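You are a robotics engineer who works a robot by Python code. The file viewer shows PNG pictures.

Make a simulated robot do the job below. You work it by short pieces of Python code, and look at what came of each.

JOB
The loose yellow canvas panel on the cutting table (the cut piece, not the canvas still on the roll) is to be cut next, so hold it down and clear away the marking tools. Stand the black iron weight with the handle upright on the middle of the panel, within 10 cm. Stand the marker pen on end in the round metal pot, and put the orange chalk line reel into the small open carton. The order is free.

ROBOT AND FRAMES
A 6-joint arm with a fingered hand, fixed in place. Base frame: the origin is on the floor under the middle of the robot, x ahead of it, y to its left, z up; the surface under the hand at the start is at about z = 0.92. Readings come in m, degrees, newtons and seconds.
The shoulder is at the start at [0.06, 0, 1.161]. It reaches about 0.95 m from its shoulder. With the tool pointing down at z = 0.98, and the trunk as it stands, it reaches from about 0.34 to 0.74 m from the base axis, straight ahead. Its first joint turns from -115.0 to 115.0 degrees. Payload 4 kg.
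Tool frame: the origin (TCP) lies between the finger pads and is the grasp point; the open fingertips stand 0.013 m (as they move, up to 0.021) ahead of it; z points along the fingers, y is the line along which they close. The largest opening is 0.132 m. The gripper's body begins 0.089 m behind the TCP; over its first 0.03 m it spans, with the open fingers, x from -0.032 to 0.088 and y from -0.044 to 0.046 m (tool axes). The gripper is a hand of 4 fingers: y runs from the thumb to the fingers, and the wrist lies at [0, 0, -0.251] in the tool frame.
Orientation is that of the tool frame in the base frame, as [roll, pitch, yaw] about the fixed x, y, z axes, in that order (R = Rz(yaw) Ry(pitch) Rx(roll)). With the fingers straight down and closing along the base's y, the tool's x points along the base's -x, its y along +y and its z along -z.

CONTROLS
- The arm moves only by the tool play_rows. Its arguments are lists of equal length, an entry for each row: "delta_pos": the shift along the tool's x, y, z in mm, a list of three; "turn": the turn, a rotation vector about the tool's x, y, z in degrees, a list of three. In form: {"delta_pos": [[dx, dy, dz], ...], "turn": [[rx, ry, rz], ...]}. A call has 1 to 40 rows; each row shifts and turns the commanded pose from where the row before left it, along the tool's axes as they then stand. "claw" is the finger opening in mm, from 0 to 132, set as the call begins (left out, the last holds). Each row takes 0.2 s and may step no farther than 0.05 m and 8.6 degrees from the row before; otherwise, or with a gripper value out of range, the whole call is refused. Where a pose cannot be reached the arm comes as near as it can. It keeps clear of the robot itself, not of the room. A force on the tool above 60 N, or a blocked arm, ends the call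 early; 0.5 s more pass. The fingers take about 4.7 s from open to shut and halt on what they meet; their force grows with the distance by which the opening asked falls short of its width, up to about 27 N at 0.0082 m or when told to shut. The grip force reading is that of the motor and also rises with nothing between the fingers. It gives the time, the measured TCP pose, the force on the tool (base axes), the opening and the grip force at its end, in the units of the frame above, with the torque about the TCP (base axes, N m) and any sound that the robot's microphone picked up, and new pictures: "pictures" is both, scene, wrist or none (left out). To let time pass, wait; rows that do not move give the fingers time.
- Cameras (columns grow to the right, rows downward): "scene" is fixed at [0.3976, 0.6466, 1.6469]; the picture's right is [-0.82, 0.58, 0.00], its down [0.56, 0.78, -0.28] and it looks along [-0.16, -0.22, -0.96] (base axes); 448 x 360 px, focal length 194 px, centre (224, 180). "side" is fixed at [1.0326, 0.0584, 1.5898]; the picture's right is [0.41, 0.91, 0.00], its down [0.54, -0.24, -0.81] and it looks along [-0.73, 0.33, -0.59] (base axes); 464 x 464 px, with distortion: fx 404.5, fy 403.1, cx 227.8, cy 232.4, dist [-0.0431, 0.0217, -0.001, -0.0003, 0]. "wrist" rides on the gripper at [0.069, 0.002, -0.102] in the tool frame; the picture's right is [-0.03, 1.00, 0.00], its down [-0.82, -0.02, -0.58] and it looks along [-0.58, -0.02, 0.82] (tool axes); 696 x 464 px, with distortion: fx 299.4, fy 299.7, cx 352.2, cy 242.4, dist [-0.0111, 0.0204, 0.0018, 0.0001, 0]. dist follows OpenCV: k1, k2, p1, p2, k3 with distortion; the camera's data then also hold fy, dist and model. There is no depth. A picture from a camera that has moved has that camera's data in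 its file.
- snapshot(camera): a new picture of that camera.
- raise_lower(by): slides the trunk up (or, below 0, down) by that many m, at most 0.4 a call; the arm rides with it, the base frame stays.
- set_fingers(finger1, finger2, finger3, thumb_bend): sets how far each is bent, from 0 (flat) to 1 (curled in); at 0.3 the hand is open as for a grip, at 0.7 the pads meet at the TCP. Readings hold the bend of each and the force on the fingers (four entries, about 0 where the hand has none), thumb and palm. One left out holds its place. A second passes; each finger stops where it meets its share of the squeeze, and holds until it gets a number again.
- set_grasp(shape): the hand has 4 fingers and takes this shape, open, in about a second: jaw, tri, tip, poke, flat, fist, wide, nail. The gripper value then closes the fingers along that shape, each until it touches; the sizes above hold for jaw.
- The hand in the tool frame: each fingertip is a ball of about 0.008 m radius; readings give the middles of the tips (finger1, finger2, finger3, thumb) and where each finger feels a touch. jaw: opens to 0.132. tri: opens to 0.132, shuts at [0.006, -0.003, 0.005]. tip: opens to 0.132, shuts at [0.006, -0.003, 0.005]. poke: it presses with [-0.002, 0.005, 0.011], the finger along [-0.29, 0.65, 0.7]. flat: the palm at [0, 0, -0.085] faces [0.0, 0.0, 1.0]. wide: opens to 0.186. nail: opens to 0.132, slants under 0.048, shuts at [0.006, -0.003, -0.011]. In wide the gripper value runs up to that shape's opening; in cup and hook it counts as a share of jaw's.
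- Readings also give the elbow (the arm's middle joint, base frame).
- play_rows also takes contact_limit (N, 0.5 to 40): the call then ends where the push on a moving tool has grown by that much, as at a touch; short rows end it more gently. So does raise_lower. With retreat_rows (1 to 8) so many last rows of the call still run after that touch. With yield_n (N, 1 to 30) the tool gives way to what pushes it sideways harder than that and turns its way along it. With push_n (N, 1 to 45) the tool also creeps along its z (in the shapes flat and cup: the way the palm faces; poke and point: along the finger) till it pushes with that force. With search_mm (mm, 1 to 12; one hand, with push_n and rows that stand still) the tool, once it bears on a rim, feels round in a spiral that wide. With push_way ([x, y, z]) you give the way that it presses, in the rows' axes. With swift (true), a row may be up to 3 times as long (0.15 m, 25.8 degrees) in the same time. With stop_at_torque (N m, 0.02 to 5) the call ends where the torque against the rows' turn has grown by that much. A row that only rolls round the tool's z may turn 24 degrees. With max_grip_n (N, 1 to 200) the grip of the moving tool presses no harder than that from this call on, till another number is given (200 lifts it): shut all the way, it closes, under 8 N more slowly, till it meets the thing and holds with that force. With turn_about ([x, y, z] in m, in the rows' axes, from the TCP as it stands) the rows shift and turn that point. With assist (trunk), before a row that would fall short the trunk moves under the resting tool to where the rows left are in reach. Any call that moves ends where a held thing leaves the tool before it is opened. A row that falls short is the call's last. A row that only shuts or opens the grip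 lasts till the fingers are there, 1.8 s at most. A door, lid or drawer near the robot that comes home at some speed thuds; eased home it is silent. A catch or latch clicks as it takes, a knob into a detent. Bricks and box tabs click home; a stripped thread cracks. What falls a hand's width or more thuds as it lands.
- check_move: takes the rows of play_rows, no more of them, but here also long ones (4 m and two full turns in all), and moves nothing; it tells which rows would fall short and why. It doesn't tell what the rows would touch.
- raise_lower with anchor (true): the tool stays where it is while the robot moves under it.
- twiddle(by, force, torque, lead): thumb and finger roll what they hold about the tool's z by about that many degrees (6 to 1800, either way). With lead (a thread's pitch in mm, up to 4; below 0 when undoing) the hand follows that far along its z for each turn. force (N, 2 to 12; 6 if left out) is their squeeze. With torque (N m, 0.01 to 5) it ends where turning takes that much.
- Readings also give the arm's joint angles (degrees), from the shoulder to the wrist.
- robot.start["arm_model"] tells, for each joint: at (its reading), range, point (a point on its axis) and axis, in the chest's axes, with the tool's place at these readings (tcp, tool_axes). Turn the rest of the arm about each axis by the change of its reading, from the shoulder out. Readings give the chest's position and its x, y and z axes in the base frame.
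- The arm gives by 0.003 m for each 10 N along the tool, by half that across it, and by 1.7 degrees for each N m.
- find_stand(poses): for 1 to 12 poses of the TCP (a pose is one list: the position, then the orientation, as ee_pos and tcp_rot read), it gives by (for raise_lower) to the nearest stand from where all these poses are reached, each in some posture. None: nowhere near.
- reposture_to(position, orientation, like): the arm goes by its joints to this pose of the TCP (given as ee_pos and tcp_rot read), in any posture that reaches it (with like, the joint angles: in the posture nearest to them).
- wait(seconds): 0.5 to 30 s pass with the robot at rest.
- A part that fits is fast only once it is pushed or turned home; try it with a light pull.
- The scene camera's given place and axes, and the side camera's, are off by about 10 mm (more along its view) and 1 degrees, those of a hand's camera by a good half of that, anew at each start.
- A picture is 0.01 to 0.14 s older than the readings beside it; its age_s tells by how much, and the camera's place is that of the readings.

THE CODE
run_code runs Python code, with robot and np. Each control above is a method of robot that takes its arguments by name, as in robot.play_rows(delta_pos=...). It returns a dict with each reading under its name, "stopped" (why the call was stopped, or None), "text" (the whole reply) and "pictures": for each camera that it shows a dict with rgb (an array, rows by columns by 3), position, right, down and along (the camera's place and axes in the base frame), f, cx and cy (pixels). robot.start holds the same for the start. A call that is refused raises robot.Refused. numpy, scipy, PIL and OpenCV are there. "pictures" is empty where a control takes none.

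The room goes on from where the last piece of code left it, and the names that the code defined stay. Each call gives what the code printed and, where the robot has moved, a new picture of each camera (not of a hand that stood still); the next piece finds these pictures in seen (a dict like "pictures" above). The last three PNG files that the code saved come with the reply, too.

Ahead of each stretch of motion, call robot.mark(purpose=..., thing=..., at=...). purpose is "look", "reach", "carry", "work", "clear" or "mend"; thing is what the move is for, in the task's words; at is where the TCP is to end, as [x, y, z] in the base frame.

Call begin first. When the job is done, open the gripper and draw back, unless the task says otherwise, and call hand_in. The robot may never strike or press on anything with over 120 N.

Request:
begin()

```text
The code runs in /workdir/runs/start0.
clock: 0.0
ee_pos: [0.3581, 0.3238, 1.2321]
tcp_rot: [-179.9, 0.0, -179.9]
ft_force: [0.4, -0.3, -0.8]
moment: [-0.01, 0.04, 0.01]
width: 0.1319
gripper_force: 0.0
shape: jaw
bend: [0.3, 0.3, 0.3, 0.3]
finger forces: [0.0, 0.1, 0.1, 0.1, 0.1, 0.0]
fingertips: [[0.0185, 0.0746, 0.0051], [-0.0178, 0.0734, 0.0047], [-0.0185, -0.0739, 0.0045], [0.0185, -0.0742, 0.005]]
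joint angles: [-47.4, 15.7, 0.0, 89.4, 0.0, 74.9, -42.6]
elbow: [0.1557, 0.1043, 1.5256]
trunk travel left (down, up): [-0.868, 0.122]
chest position: [0.0009, 0.0, 1.1615]
chest axes: [[1.0, -0.0002, 0.0], [0.0002, 1.0, 0.0], [0.0, 0.0, 1.0]]
at 0 s; pictures: scene, wrist, side
```

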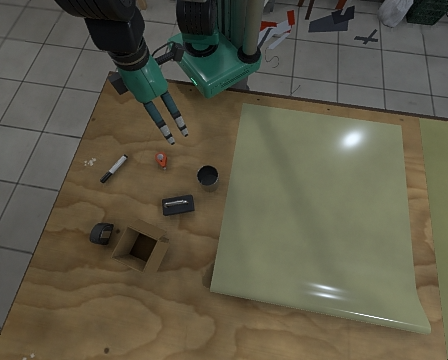

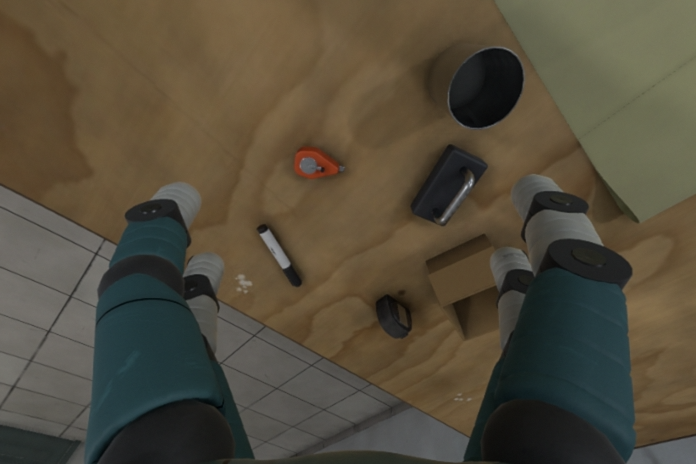

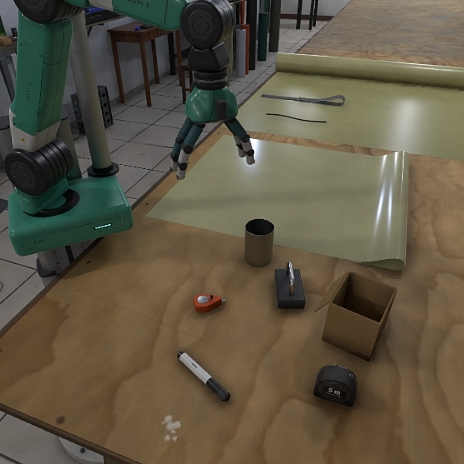

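```python
import cv2, json
from PIL import Image
S=robot.start
print(S.keys())
for k,v in S.items():
    if k not in('pictures','text'): print(k,v)
for c,p in S['pictures'].items():
    print(c,{k:v for k,v in p.items() if k!='rgb'})
    im=Image.fromarray(np.array(p['rgb']).astype(np.uint8))
    im.resize((im.width*3,im.height*3),Image.LANCZOS).save(f'{c}0.png')
```

```text
dict_keys(['stopped', 'text', 'clock', 'ee_pos', 'tcp_rot', 'ft_force', 'moment', 'width', 'gripper_force', 'shape', 'bend', 'finger forces', 'fingertips', 'joint angles', 'elbow', 'trunk travel left (down, up)', 'chest position', 'chest axes', 'pictures', 'arm_model'])
stopped None
clock 0.0
ee_pos [0.3581, 0.3238, 1.2321]
tcp_rot [-179.9, 0.0, -179.9]
ft_force [0.4, -0.3, -0.8]
moment [-0.01, 0.04, 0.01]
width 0.1319
gripper_force 0.0
shape jaw
bend [0.3, 0.3, 0.3, 0.3]
finger forces [0.0, 0.1, 0.1, 0.1, 0.1, 0.0]
fingertips [[0.0185, 0.0746, 0.0051], [-0.0178, 0.0734, 0.0047], [-0.0185, -0.0739, 0.0045], [0.0185, -0.0742, 0.005]]
joint angles [-47.4, 15.7, 0.0, 89.4, 0.0, 74.9, -42.6]
elbow [0.1557, 0.1043, 1.5256]
trunk travel left (down, up) [-0.868, 0.122]
chest position [0.0009, 0.0, 1.1615]
chest axes [[1.0, -0.0002, 0.0], [0.0002, 1.0, 0.0], [0.0, 0.0, 1.0]]
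arm_model {'at': [-47.43, 15.74, 0.0, 89.36, -0.02, 74.94, -42.65], 'range': [[-112.0, 112.0], [-18.0, 155.0], [0.0, 0.0], [2.0, 147.0], [-164.0, 164.0], [-115.0, 115.0], [-172.0, 172.0]], 'point': [[0.06, 0.0, -0.1], [0.06, 0.0, 0.0], [0.0815, 0.0234, 0.1126], [0.1558, 0.1043, 0.3651], [0.2251, 0.1797, 0.3761], [0.3584, 0.3249, 0.3229], [0.3584, 0.3248, 0.2529]], 'axis': [[0.0, 0.0, -1.0], [-0.7365, 0.6764, 0.0], [0.0, 0.0, 0.0], [-0.7365, 0.6764, 0.0], [0.6531, 0.7111, -0.2605], [-0.7366, 0.6764, -0.0004], [-0.0001, -0.0007, -1.0]], 'slides': [False, False, False, False, False, False, False], 'tcp': [0.3583, 0.3247, 0.0716], 'tool_axes': [[-1.0, -0.0015, 0.0001], [-0.0015, 1.0, -0.0007], [-0.0001, -0.0007, -1.0]]}
scene {'position': array([0.3976, 0.6466, 1.6469]), 'right': array([-0.8158,  0.5783,  0.    ]), 'down': array([ 0.556 ,  0.7844, -0.275 ]), 'along': array([-0.159 , -0.2243, -0.9614]), 'f': 193.5, 'cx': 224.0, 'cy': 180.0, 'age_s': 0.102}
wrist {'position': array([0.2899, 0.326 , 1.335 ]), 'right': array([2.320e-02, 9.997e-01, 2.000e-04]), 'down': array([ 0.8166, -0.019 ,  0.5769]), 'along': array([ 0.5768, -0.0132, -0.8168]), 'f': 299.4, 'cx': 352.2, 'cy': 242.4, 'fy': 299.7, 'dist': array([-0.0111,  0.0204,  0.0018,  0.0001,  0.    ]), 'model': 'radial', 'age_s': 0.098}
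side {'position': array([1.0326, 0.0584, 1.5898]), 'right': array([0.4125, 0.9109, 0.    ]), 'down': array([ 0.5388, -0.244 , -0.8064]), 'along': array([-0.7345,  0.3326, -0.5914]), 'f': 404.5, 'cx': 227.8, 'cy': 232.4, 'fy': 403.1, 'dist': array([-0.0431,  0.0217, -0.001 , -0.0003,  0.    ]), 'model': 'radial', 'age_s': 0.108}
at 0 s; pictures: scene0.png, side0.png
```

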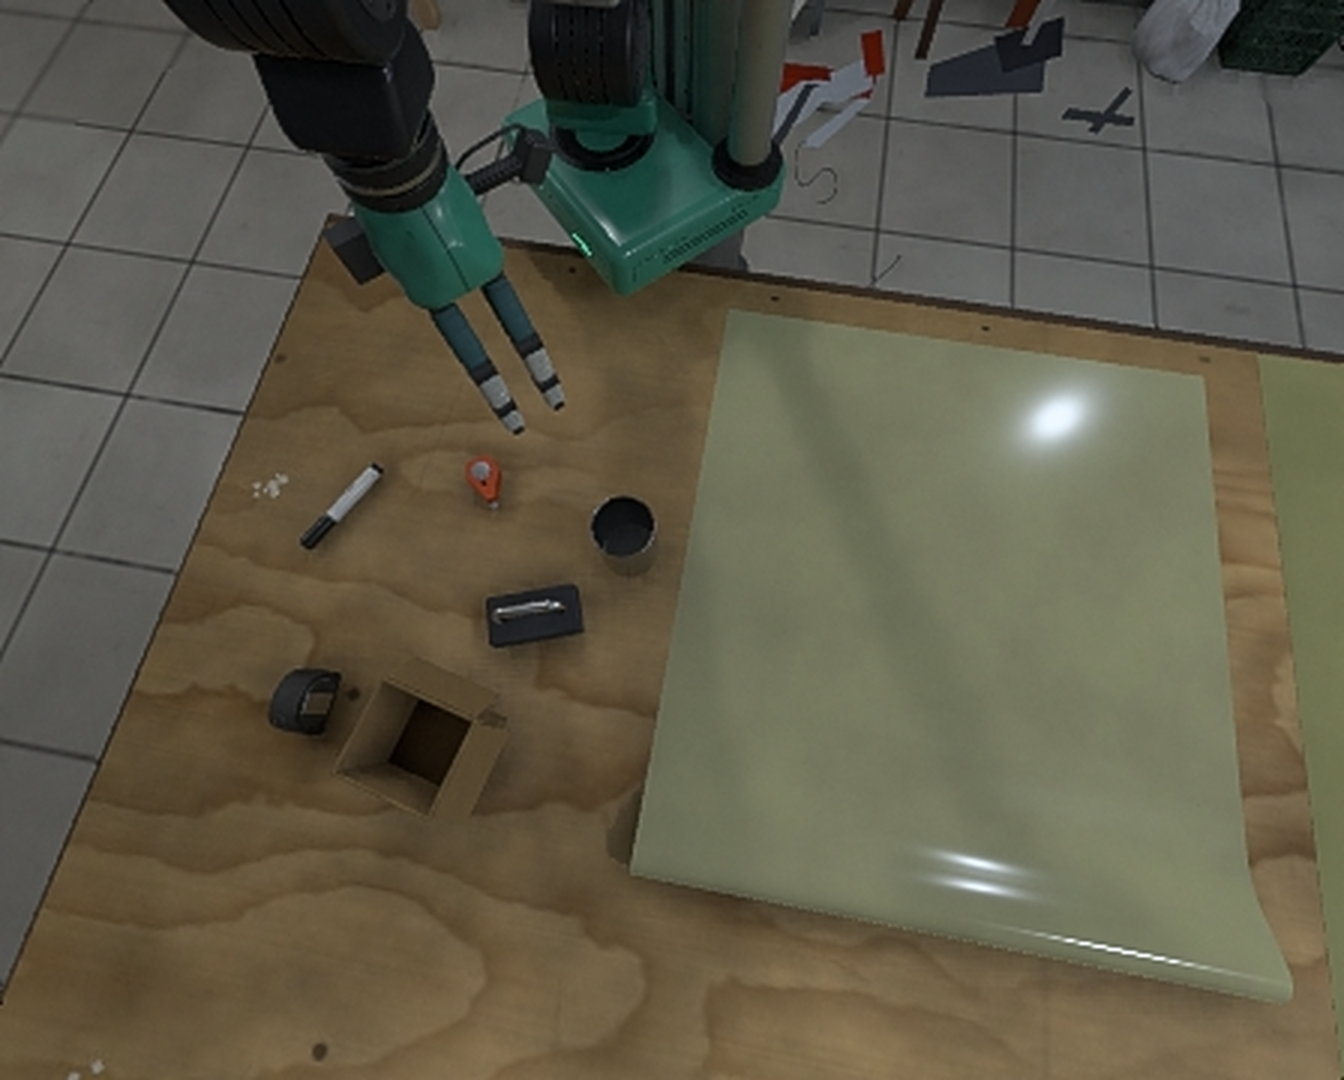

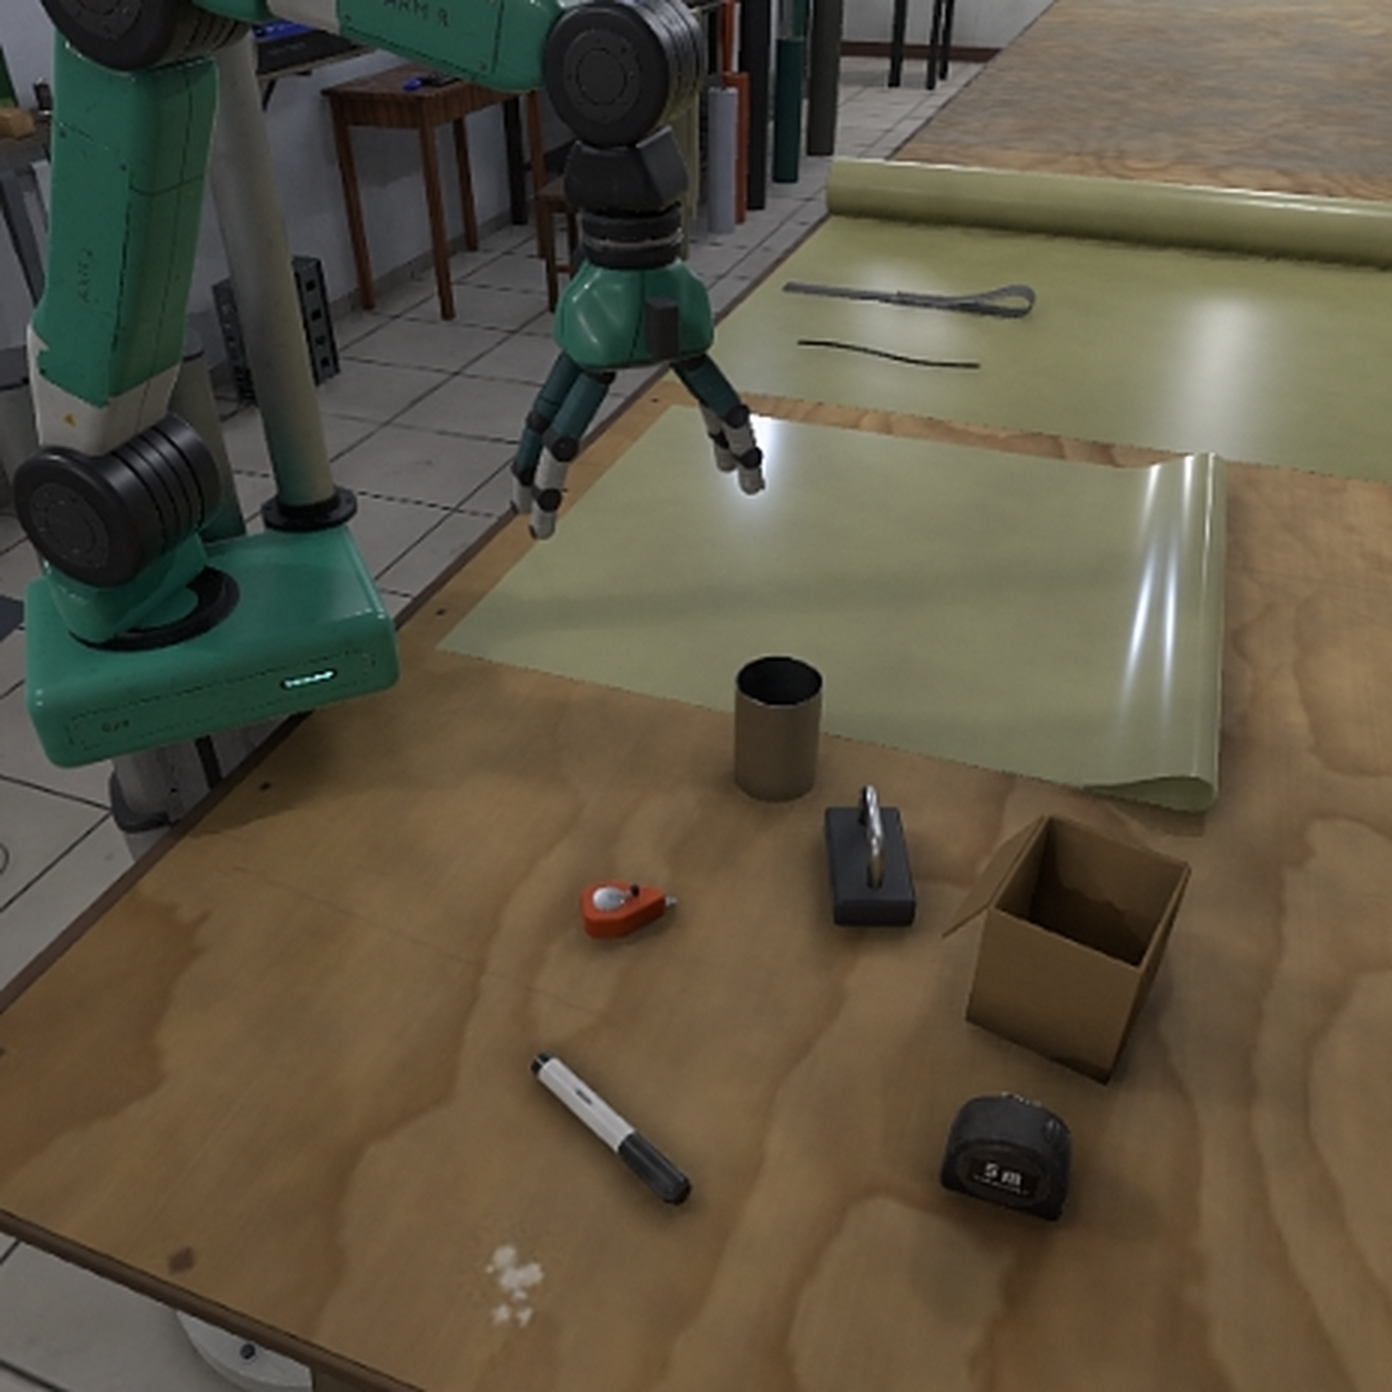

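```python
from scipy.spatial.transform import Rotation as Rot, Slerp
from PIL import ImageDraw
P0=S['pictures']
def Kof(p):
    return np.array([[p['f'],0,p['cx']],[0,p.get('fy',p['f']),p['cy']],[0,0,1.]]), np.array(p.get('dist',np.zeros(5)),float)
def ray(p,uv):
    K,d=Kof(p)
    n=cv2.undistortPoints(np.array([[uv]],float),K,d)[0,0]
    v=n[0]*np.array(p['right'])+n[1]*np.array(p['down'])+np.array(p['along'])
    return np.array(p['position'],float), v/np.linalg.norm(v)
def onz(p,uv,z):
    o,v=ray(p,uv); return o+v*(z-o[2])/v[2]
def proj(p,X):
    K,d=Kof(p)
    X=np.atleast_2d(np.array(X,float))-np.array(p['position'])
    Xc=X@np.array([p['right'],p['down'],p['along']]).T
    return cv2.projectPoints(Xc,np.zeros(3),np.zeros(3),K,d)[0][:,0]
def tri(obs):
    A=np.zeros((3,3));b=np.zeros(3)
    for p,uv in obs:
        o,v=ray(p,uv);M=np.eye(3)-np.outer(v,v);A+=M;b+=M@o
    X=np.linalg.solve(A,b)
    return X,[np.round(proj(p,X)[0]-uv,1) for p,uv in obs]
def crop(p,x0,y0,x1,y1,s,name,pts=None,step=10,gain=1.0):
    a=np.clip(np.array(p['rgb']).astype(float)*gain,0,255).astype(np.uint8)
    im=Image.fromarray(a).crop((x0,y0,x1,y1)).resize(((x1-x0)*s,(y1-y0)*s),Image.BICUBIC)
    d=ImageDraw.Draw(im)
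    for x in range((x0//step+1)*step,x1,step):
        X=(x-x0+.5)*s; d.line([(X,0),(X,8)],fill='yellow'); d.text((X-8,10),str(x),fill='yellow')
        for y in range((y0//step+1)*step,y1,step):
            Y=(y-y0+.5)*s; d.ellipse([X-1,Y-1,X+1,Y+1],fill='cyan')
    for y in range((y0//step+1)*step,y1,step):
        Y=(y-y0+.5)*s; d.line([(0,Y),(8,Y)],fill='yellow'); d.text((10,Y-5),str(y),fill='yellow')
    if pts is not None:
        for u,v in proj(p,pts):
            X=(u-x0+.5)*s;Y=(v-y0+.5)*s; d.ellipse([X-3,Y-3,X+3,Y+3],outline='magenta')
    im.save(name)
crop(P0['wrist'],240,30,540,350,4,'a.png',step=20,gain=1.5)
crop(P0['side'],165,205,405,415,6,'b.png',gain=1.5)
crop(P0['scene'],80,140,230,280,9,'c.png',gain=1.5)
```

```text
at 0 s; pictures: a.png, b.png, c.png
```

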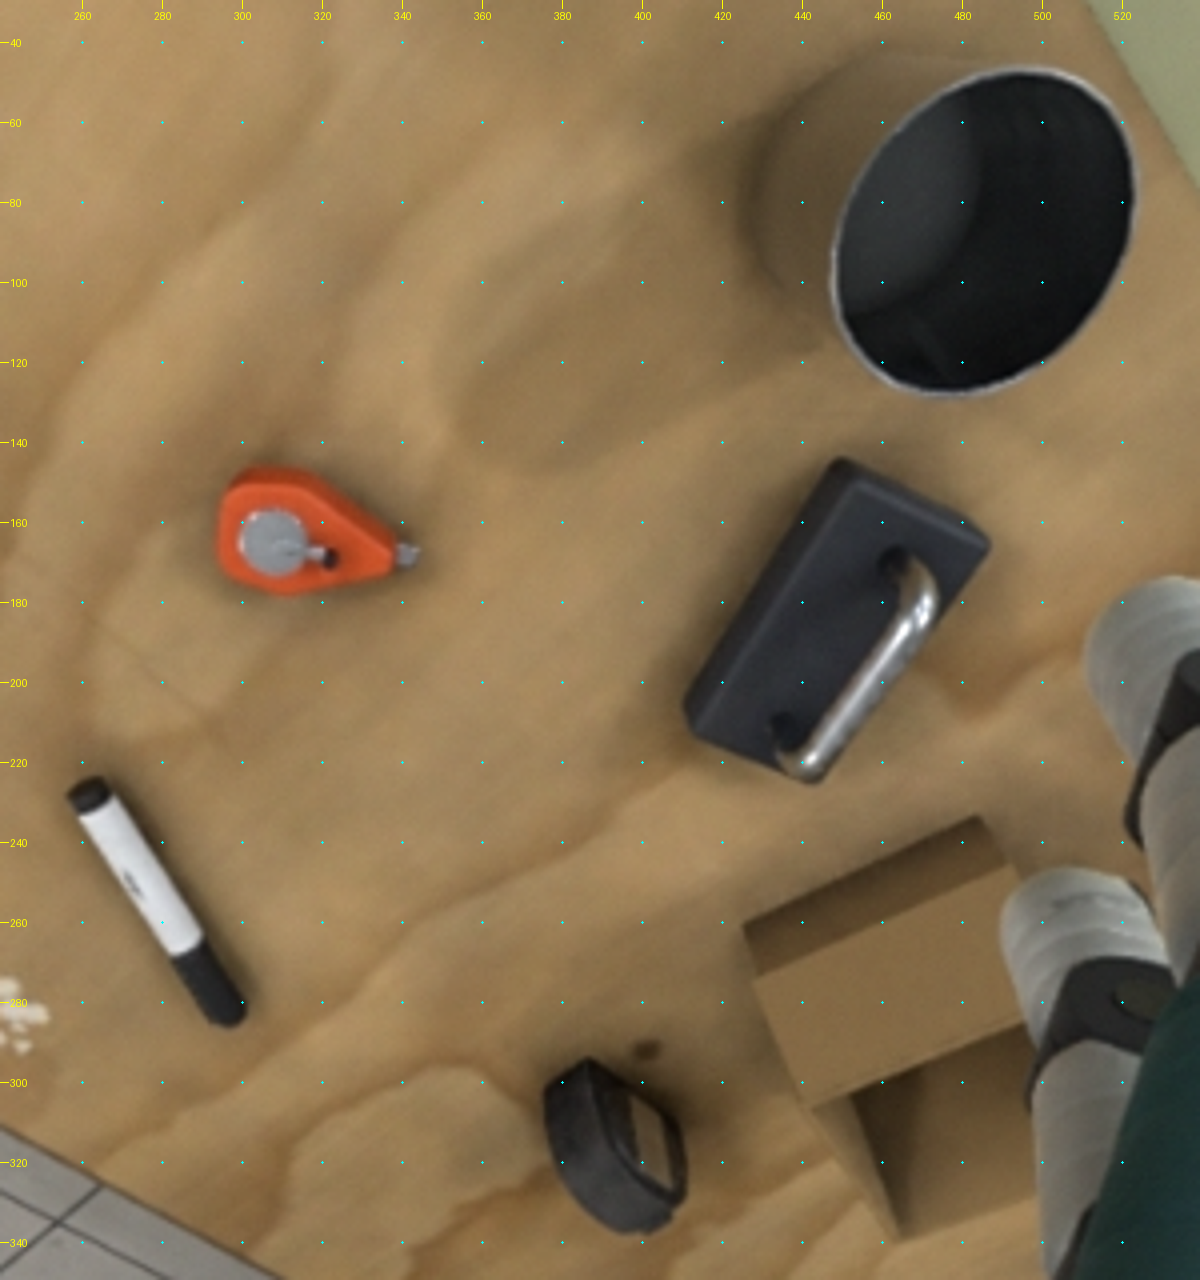

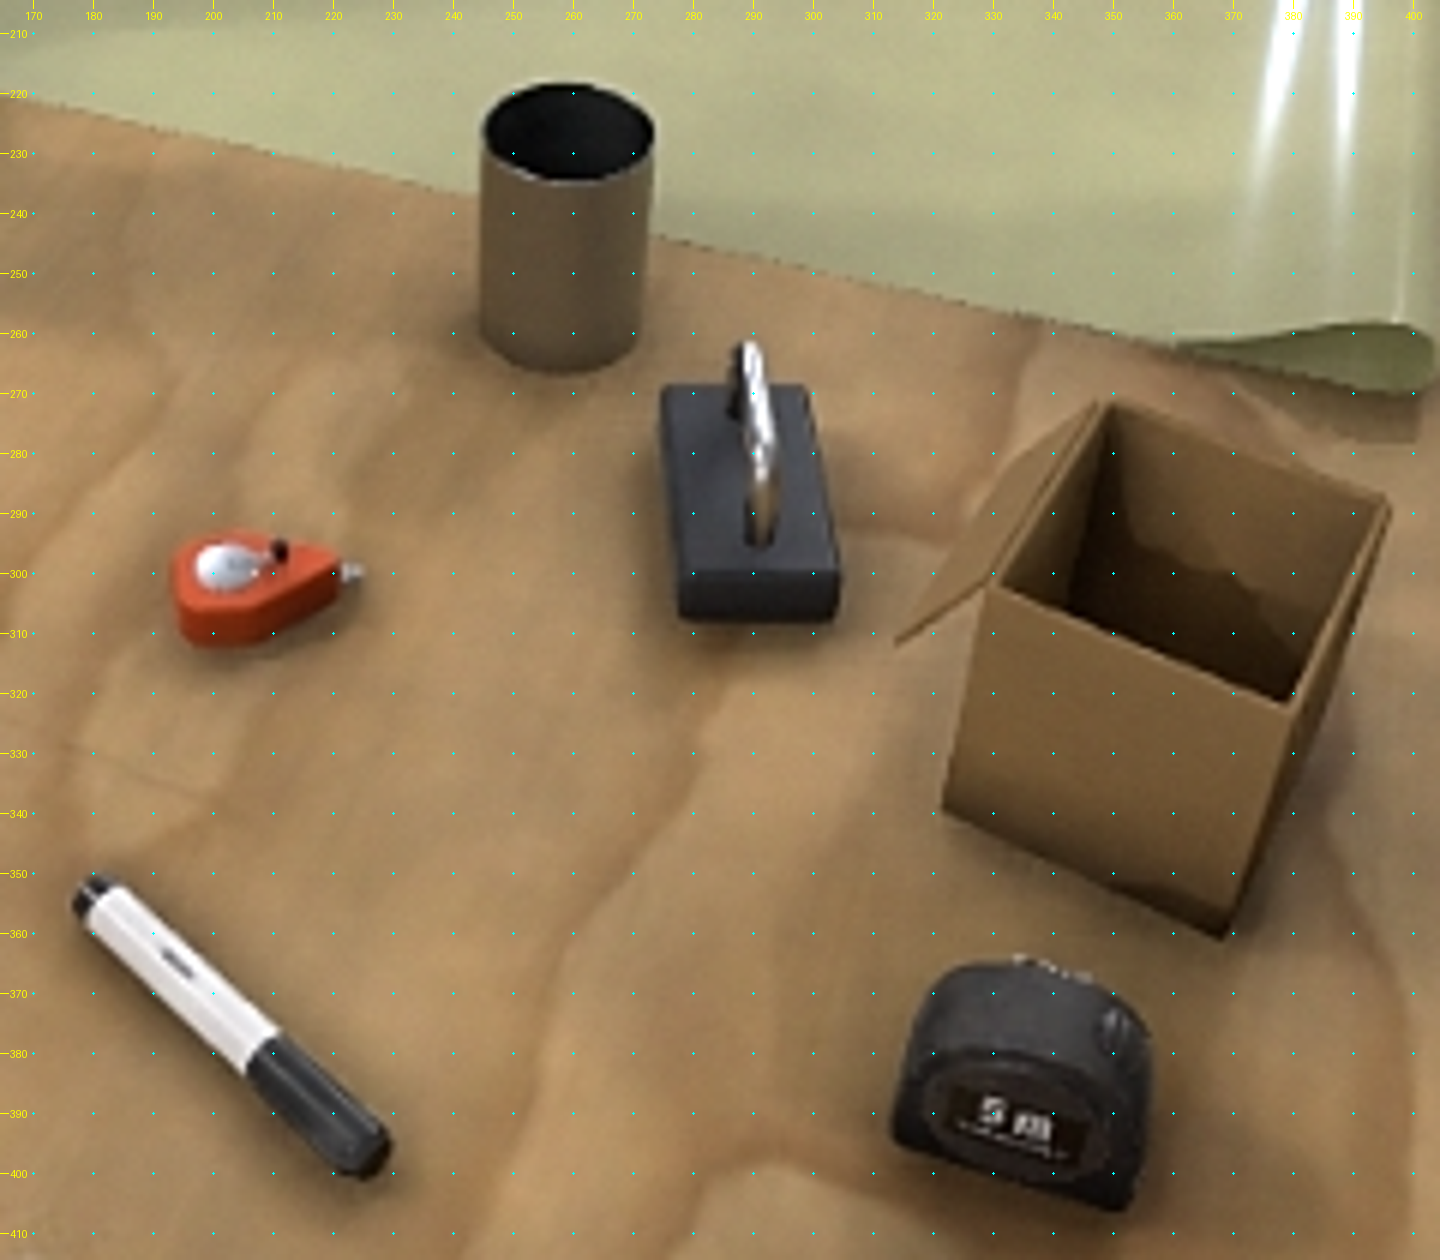

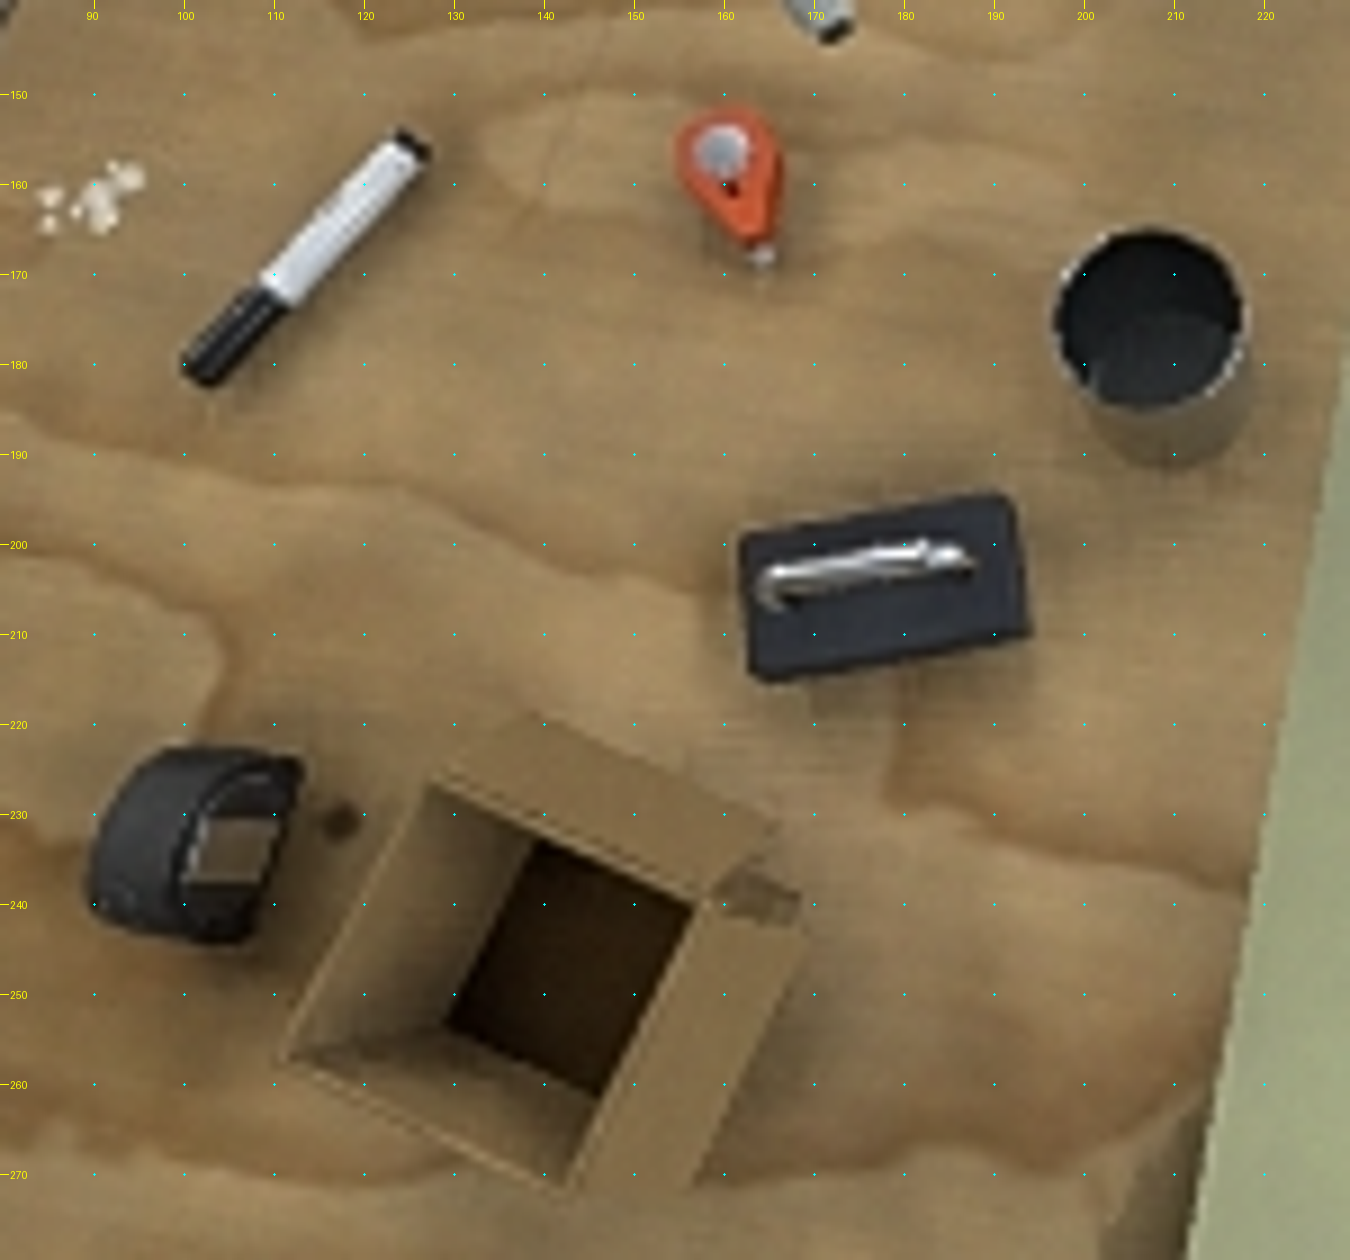

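```python
F={
'disc':dict(wrist=(307.8,165),side=(201.8,298.8),scene=(159.8,156.3)),
'knob':dict(wrist=(322,169),side=(211.2,295.7),scene=(161,160.5)),
'rtip':dict(wrist=(341.5,168),side=(223,299.8),scene=(164.3,168)),
'mA':dict(wrist=(261,226),side=(179.3,353.2),scene=(125.7,155)),
'mB':dict(wrist=(297.5,284),side=(226.8,398.2),scene=(101.3,181.3)),
'pot':dict(wrist=(485.5,88.5),side=(259.1,226.4),scene=(207.3,175)),
'w1':dict(wrist=(452,148),side=(274.7,268.8),scene=(191.5,194.3)),
'w2':dict(wrist=(487,165.5),side=(298.7,268.8),scene=(193.3,209.3)),
'w3':dict(wrist=(444,226),side=(304.5,299.3),scene=(162.7,214.6)),
'w4':dict(wrist=(413,212),side=(277.5,299.5),scene=(161.5,199)),
'spot':dict(wrist=(401,292),scene=(117.3,230.8)),
'c1':dict(wrist=(449,304),side=(330,302),scene=(127,225.7)),
'c2':dict(wrist=(464,340),side=(379.5,322.3),scene=(110.5,257.3)),
'c3':dict(side=(395.5,287),scene=(142.3,272)),
'c4':dict(side=(349,271),scene=(157.6,239.6)),
'c1b':dict(wrist=(425,261),side=(321.5,339)),
'c4b':dict(wrist=(484,233),),
}
for k,o in F.items():
    if len(o)>1:
        X,e=tri([(P0[c],np.array(uv)) for c,uv in o.items()]); print(k,X.round(4),e)
R0=Rot.from_euler('xyz',S['tcp_rot'],degrees=True); p0=np.array(S['ee_pos'])
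tips=R0.apply(S['fingertips'])+p0
crop(P0['side'],135,120,275,230,9,'a.png',pts=tips,gain=1.3)
crop(P0['scene'],140,80,270,160,9,'b.png',pts=tips,gain=1.3)
crop(P0['wrist'],0,0,696,464,2,'c.png',pts=tips,step=50,gain=1.3)
```

```text
disc [0.4337 0.2635 0.9482] [array([ 0.1, -0.8]), array([-1.4, -0.8]), array([-0.4,  1. ])]
knob [0.4382 0.2835 0.9531] [array([ 0.8, -0.6]), array([-1.7, -0.7]), array([-0.4,  0.9])]
rtip [0.4444 0.3088 0.9353] [array([ 0.8, -0.5]), array([-1.7, -0.6]), array([-0.4,  0.9])]
mA [0.54   0.174  0.9329] [array([-0.9,  0.8]), array([-1.5, -0.7]), array([0.4, 1.1])]
mB [0.6665 0.2174 0.9332] [array([0., 1.]), array([-2.5, -0.6]), array([0.4, 1.1])]
pot [0.3343 0.454  1.0214] [array([ 4.2, -2.9]), array([-1.5,  0.1]), array([-1. ,  0.8])]
w1 [0.4147 0.4576 0.9465] [array([ 3.7, -1.7]), array([-1.5,  0.4]), array([-1. ,  0.3])]
w2 [0.4394 0.5085 0.9474] [array([ 3.9, -1.3]), array([-1.8,  0.5]), array([-0.9,  0.5])]
w3 [0.5349 0.463  0.9517] [array([2.4, 0.8]), array([-1.7,  0.7]), array([-0.1,  0.1])]
w4 [0.5097 0.4118 0.9508] [array([1. , 0.6]), array([-0.9,  0.2]), array([0.1, 0.1])]
spot [0.7044 0.4099 0.9185] [array([-0.4,  0.5]), array([0.4, 0.1])]
c1 [0.6223 0.4555 1.0322] [array([-3. ,  3.1]), array([-0.7, -0.4]), array([1.9, 0.9])]
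c2 [0.7056 0.5022 1.0323] [array([2.9, 2.4]), array([-1.1,  2. ]), array([ 0.7, -0.8])]
c3 [0.6484 0.5933 1.0378] [array([0., 0.]), array([-0.,  0.])]
c4 [0.5691 0.5413 1.0351] [array([-0.4, -0.1]), array([-0.1,  0.3])]
c1b [0.6244 0.45   0.9248] [array([2.1, 0.9]), array([-1.7,  0.8])]
at 0 s; pictures: a.png, b.png, c.png
```

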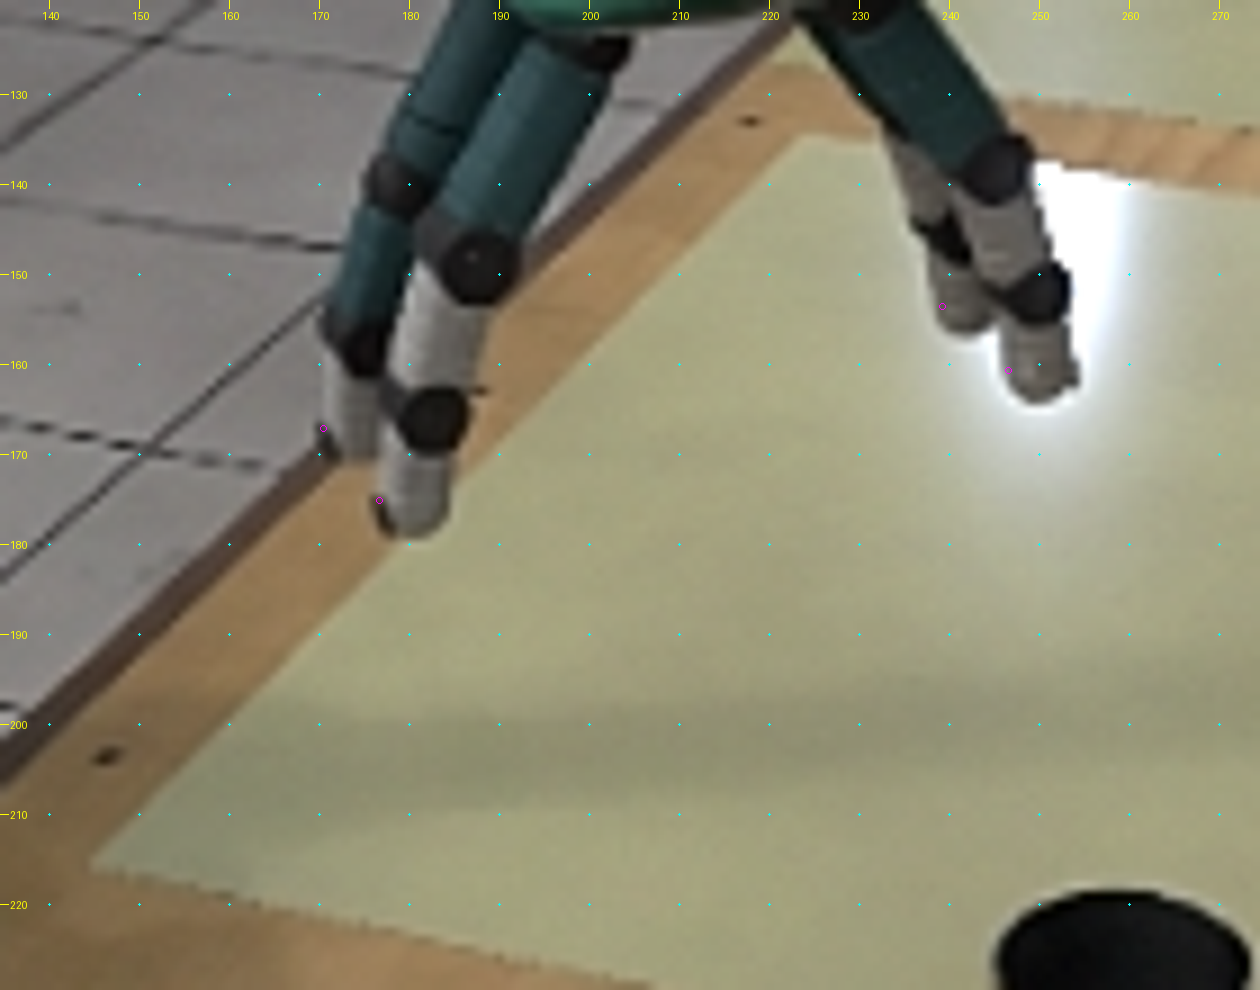

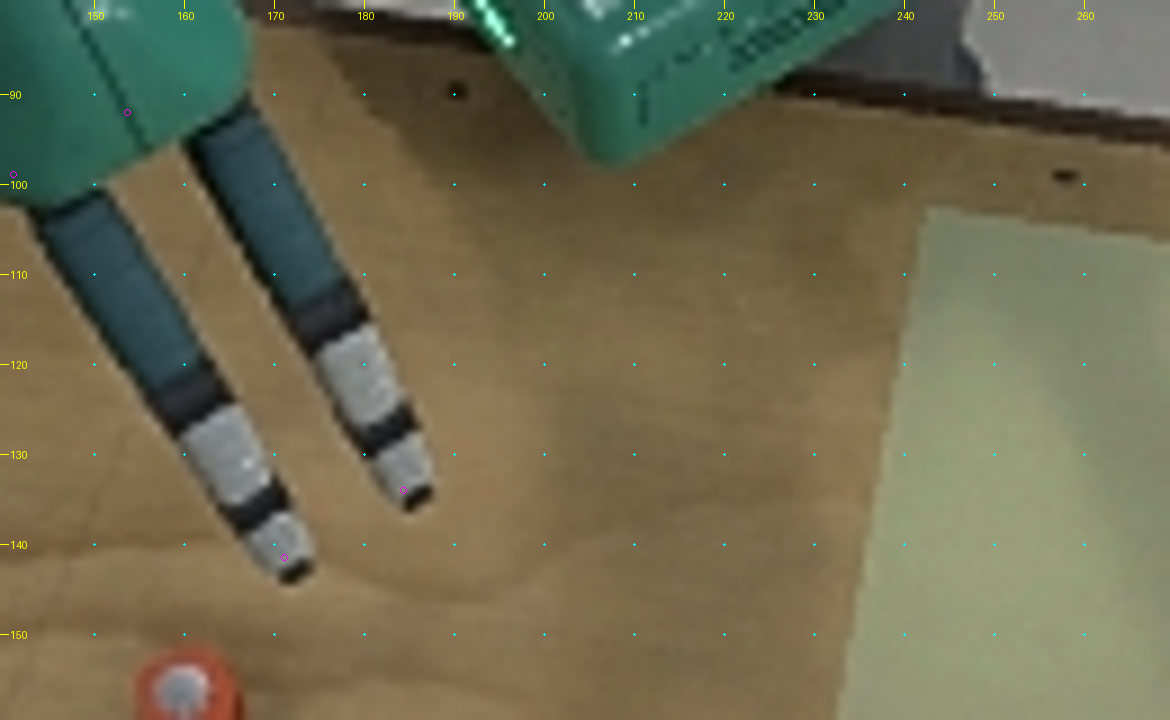

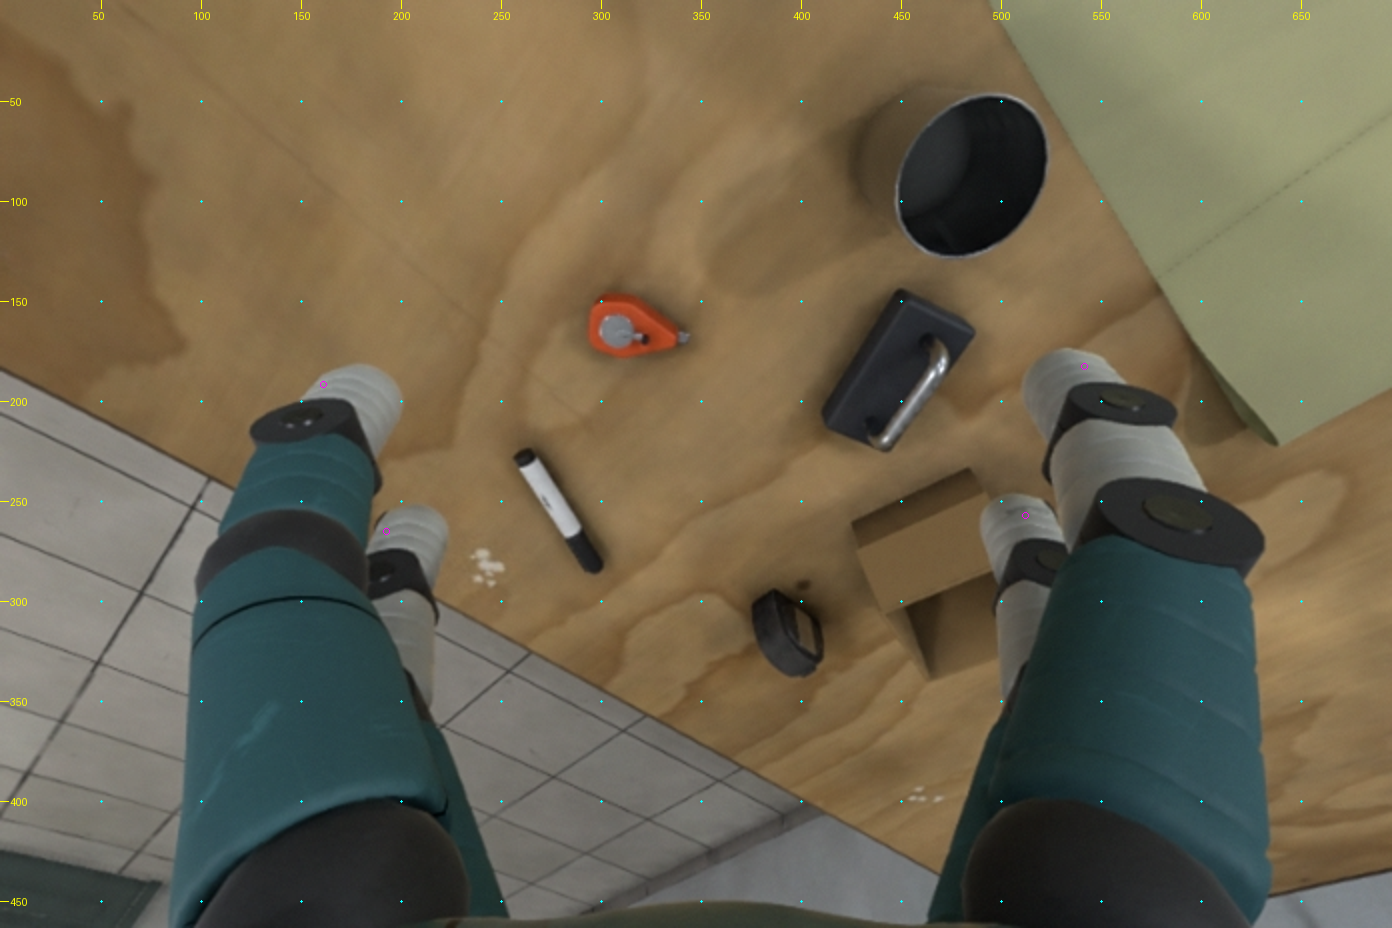

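```python
crop(P0['wrist'],130,165,270,305,7,'a.png',pts=tips,step=10,gain=1.3)
crop(P0['wrist'],470,160,650,300,7,'b.png',pts=tips,step=10,gain=1.3)
def blob(p,uv,r=4,dark=True):
    g=np.array(p['rgb']).astype(float).mean(2)
    u,v=int(round(uv[0])),int(round(uv[1]))
    w=g[v-r:v+r+1,u-r:u+r+1]; w=(np.median(w)-w) if dark else (w-np.median(w))
    w=np.clip(w-0.4*w.max(),0,None); yy,xx=np.mgrid[-r:r+1,-r:r+1]
    return (round(u+(w*xx).sum()/w.sum(),2),round(v+(w*yy).sum()/w.sum(),2))
print(blob(P0['side'],(88,261.7)),blob(P0['side'],(60,419.5),8),blob(P0['scene'],(93,119),3),blob(P0['scene'],(401,119),3),blob(P0['scene'],(328,109),3))
crop(P0['side'],140,395,200,455,12,'c.png',gain=1.3)
```

```text
(np.float64(88.0), np.float64(261.59)) (np.float64(58.18), np.float64(422.47)) (np.float64(91.82), np.float64(118.23)) (np.float64(401.26), np.float64(119.4)) (np.float64(328.05), np.float64(109.0))
at 0 s; pictures: a.png, b.png, c.png
```

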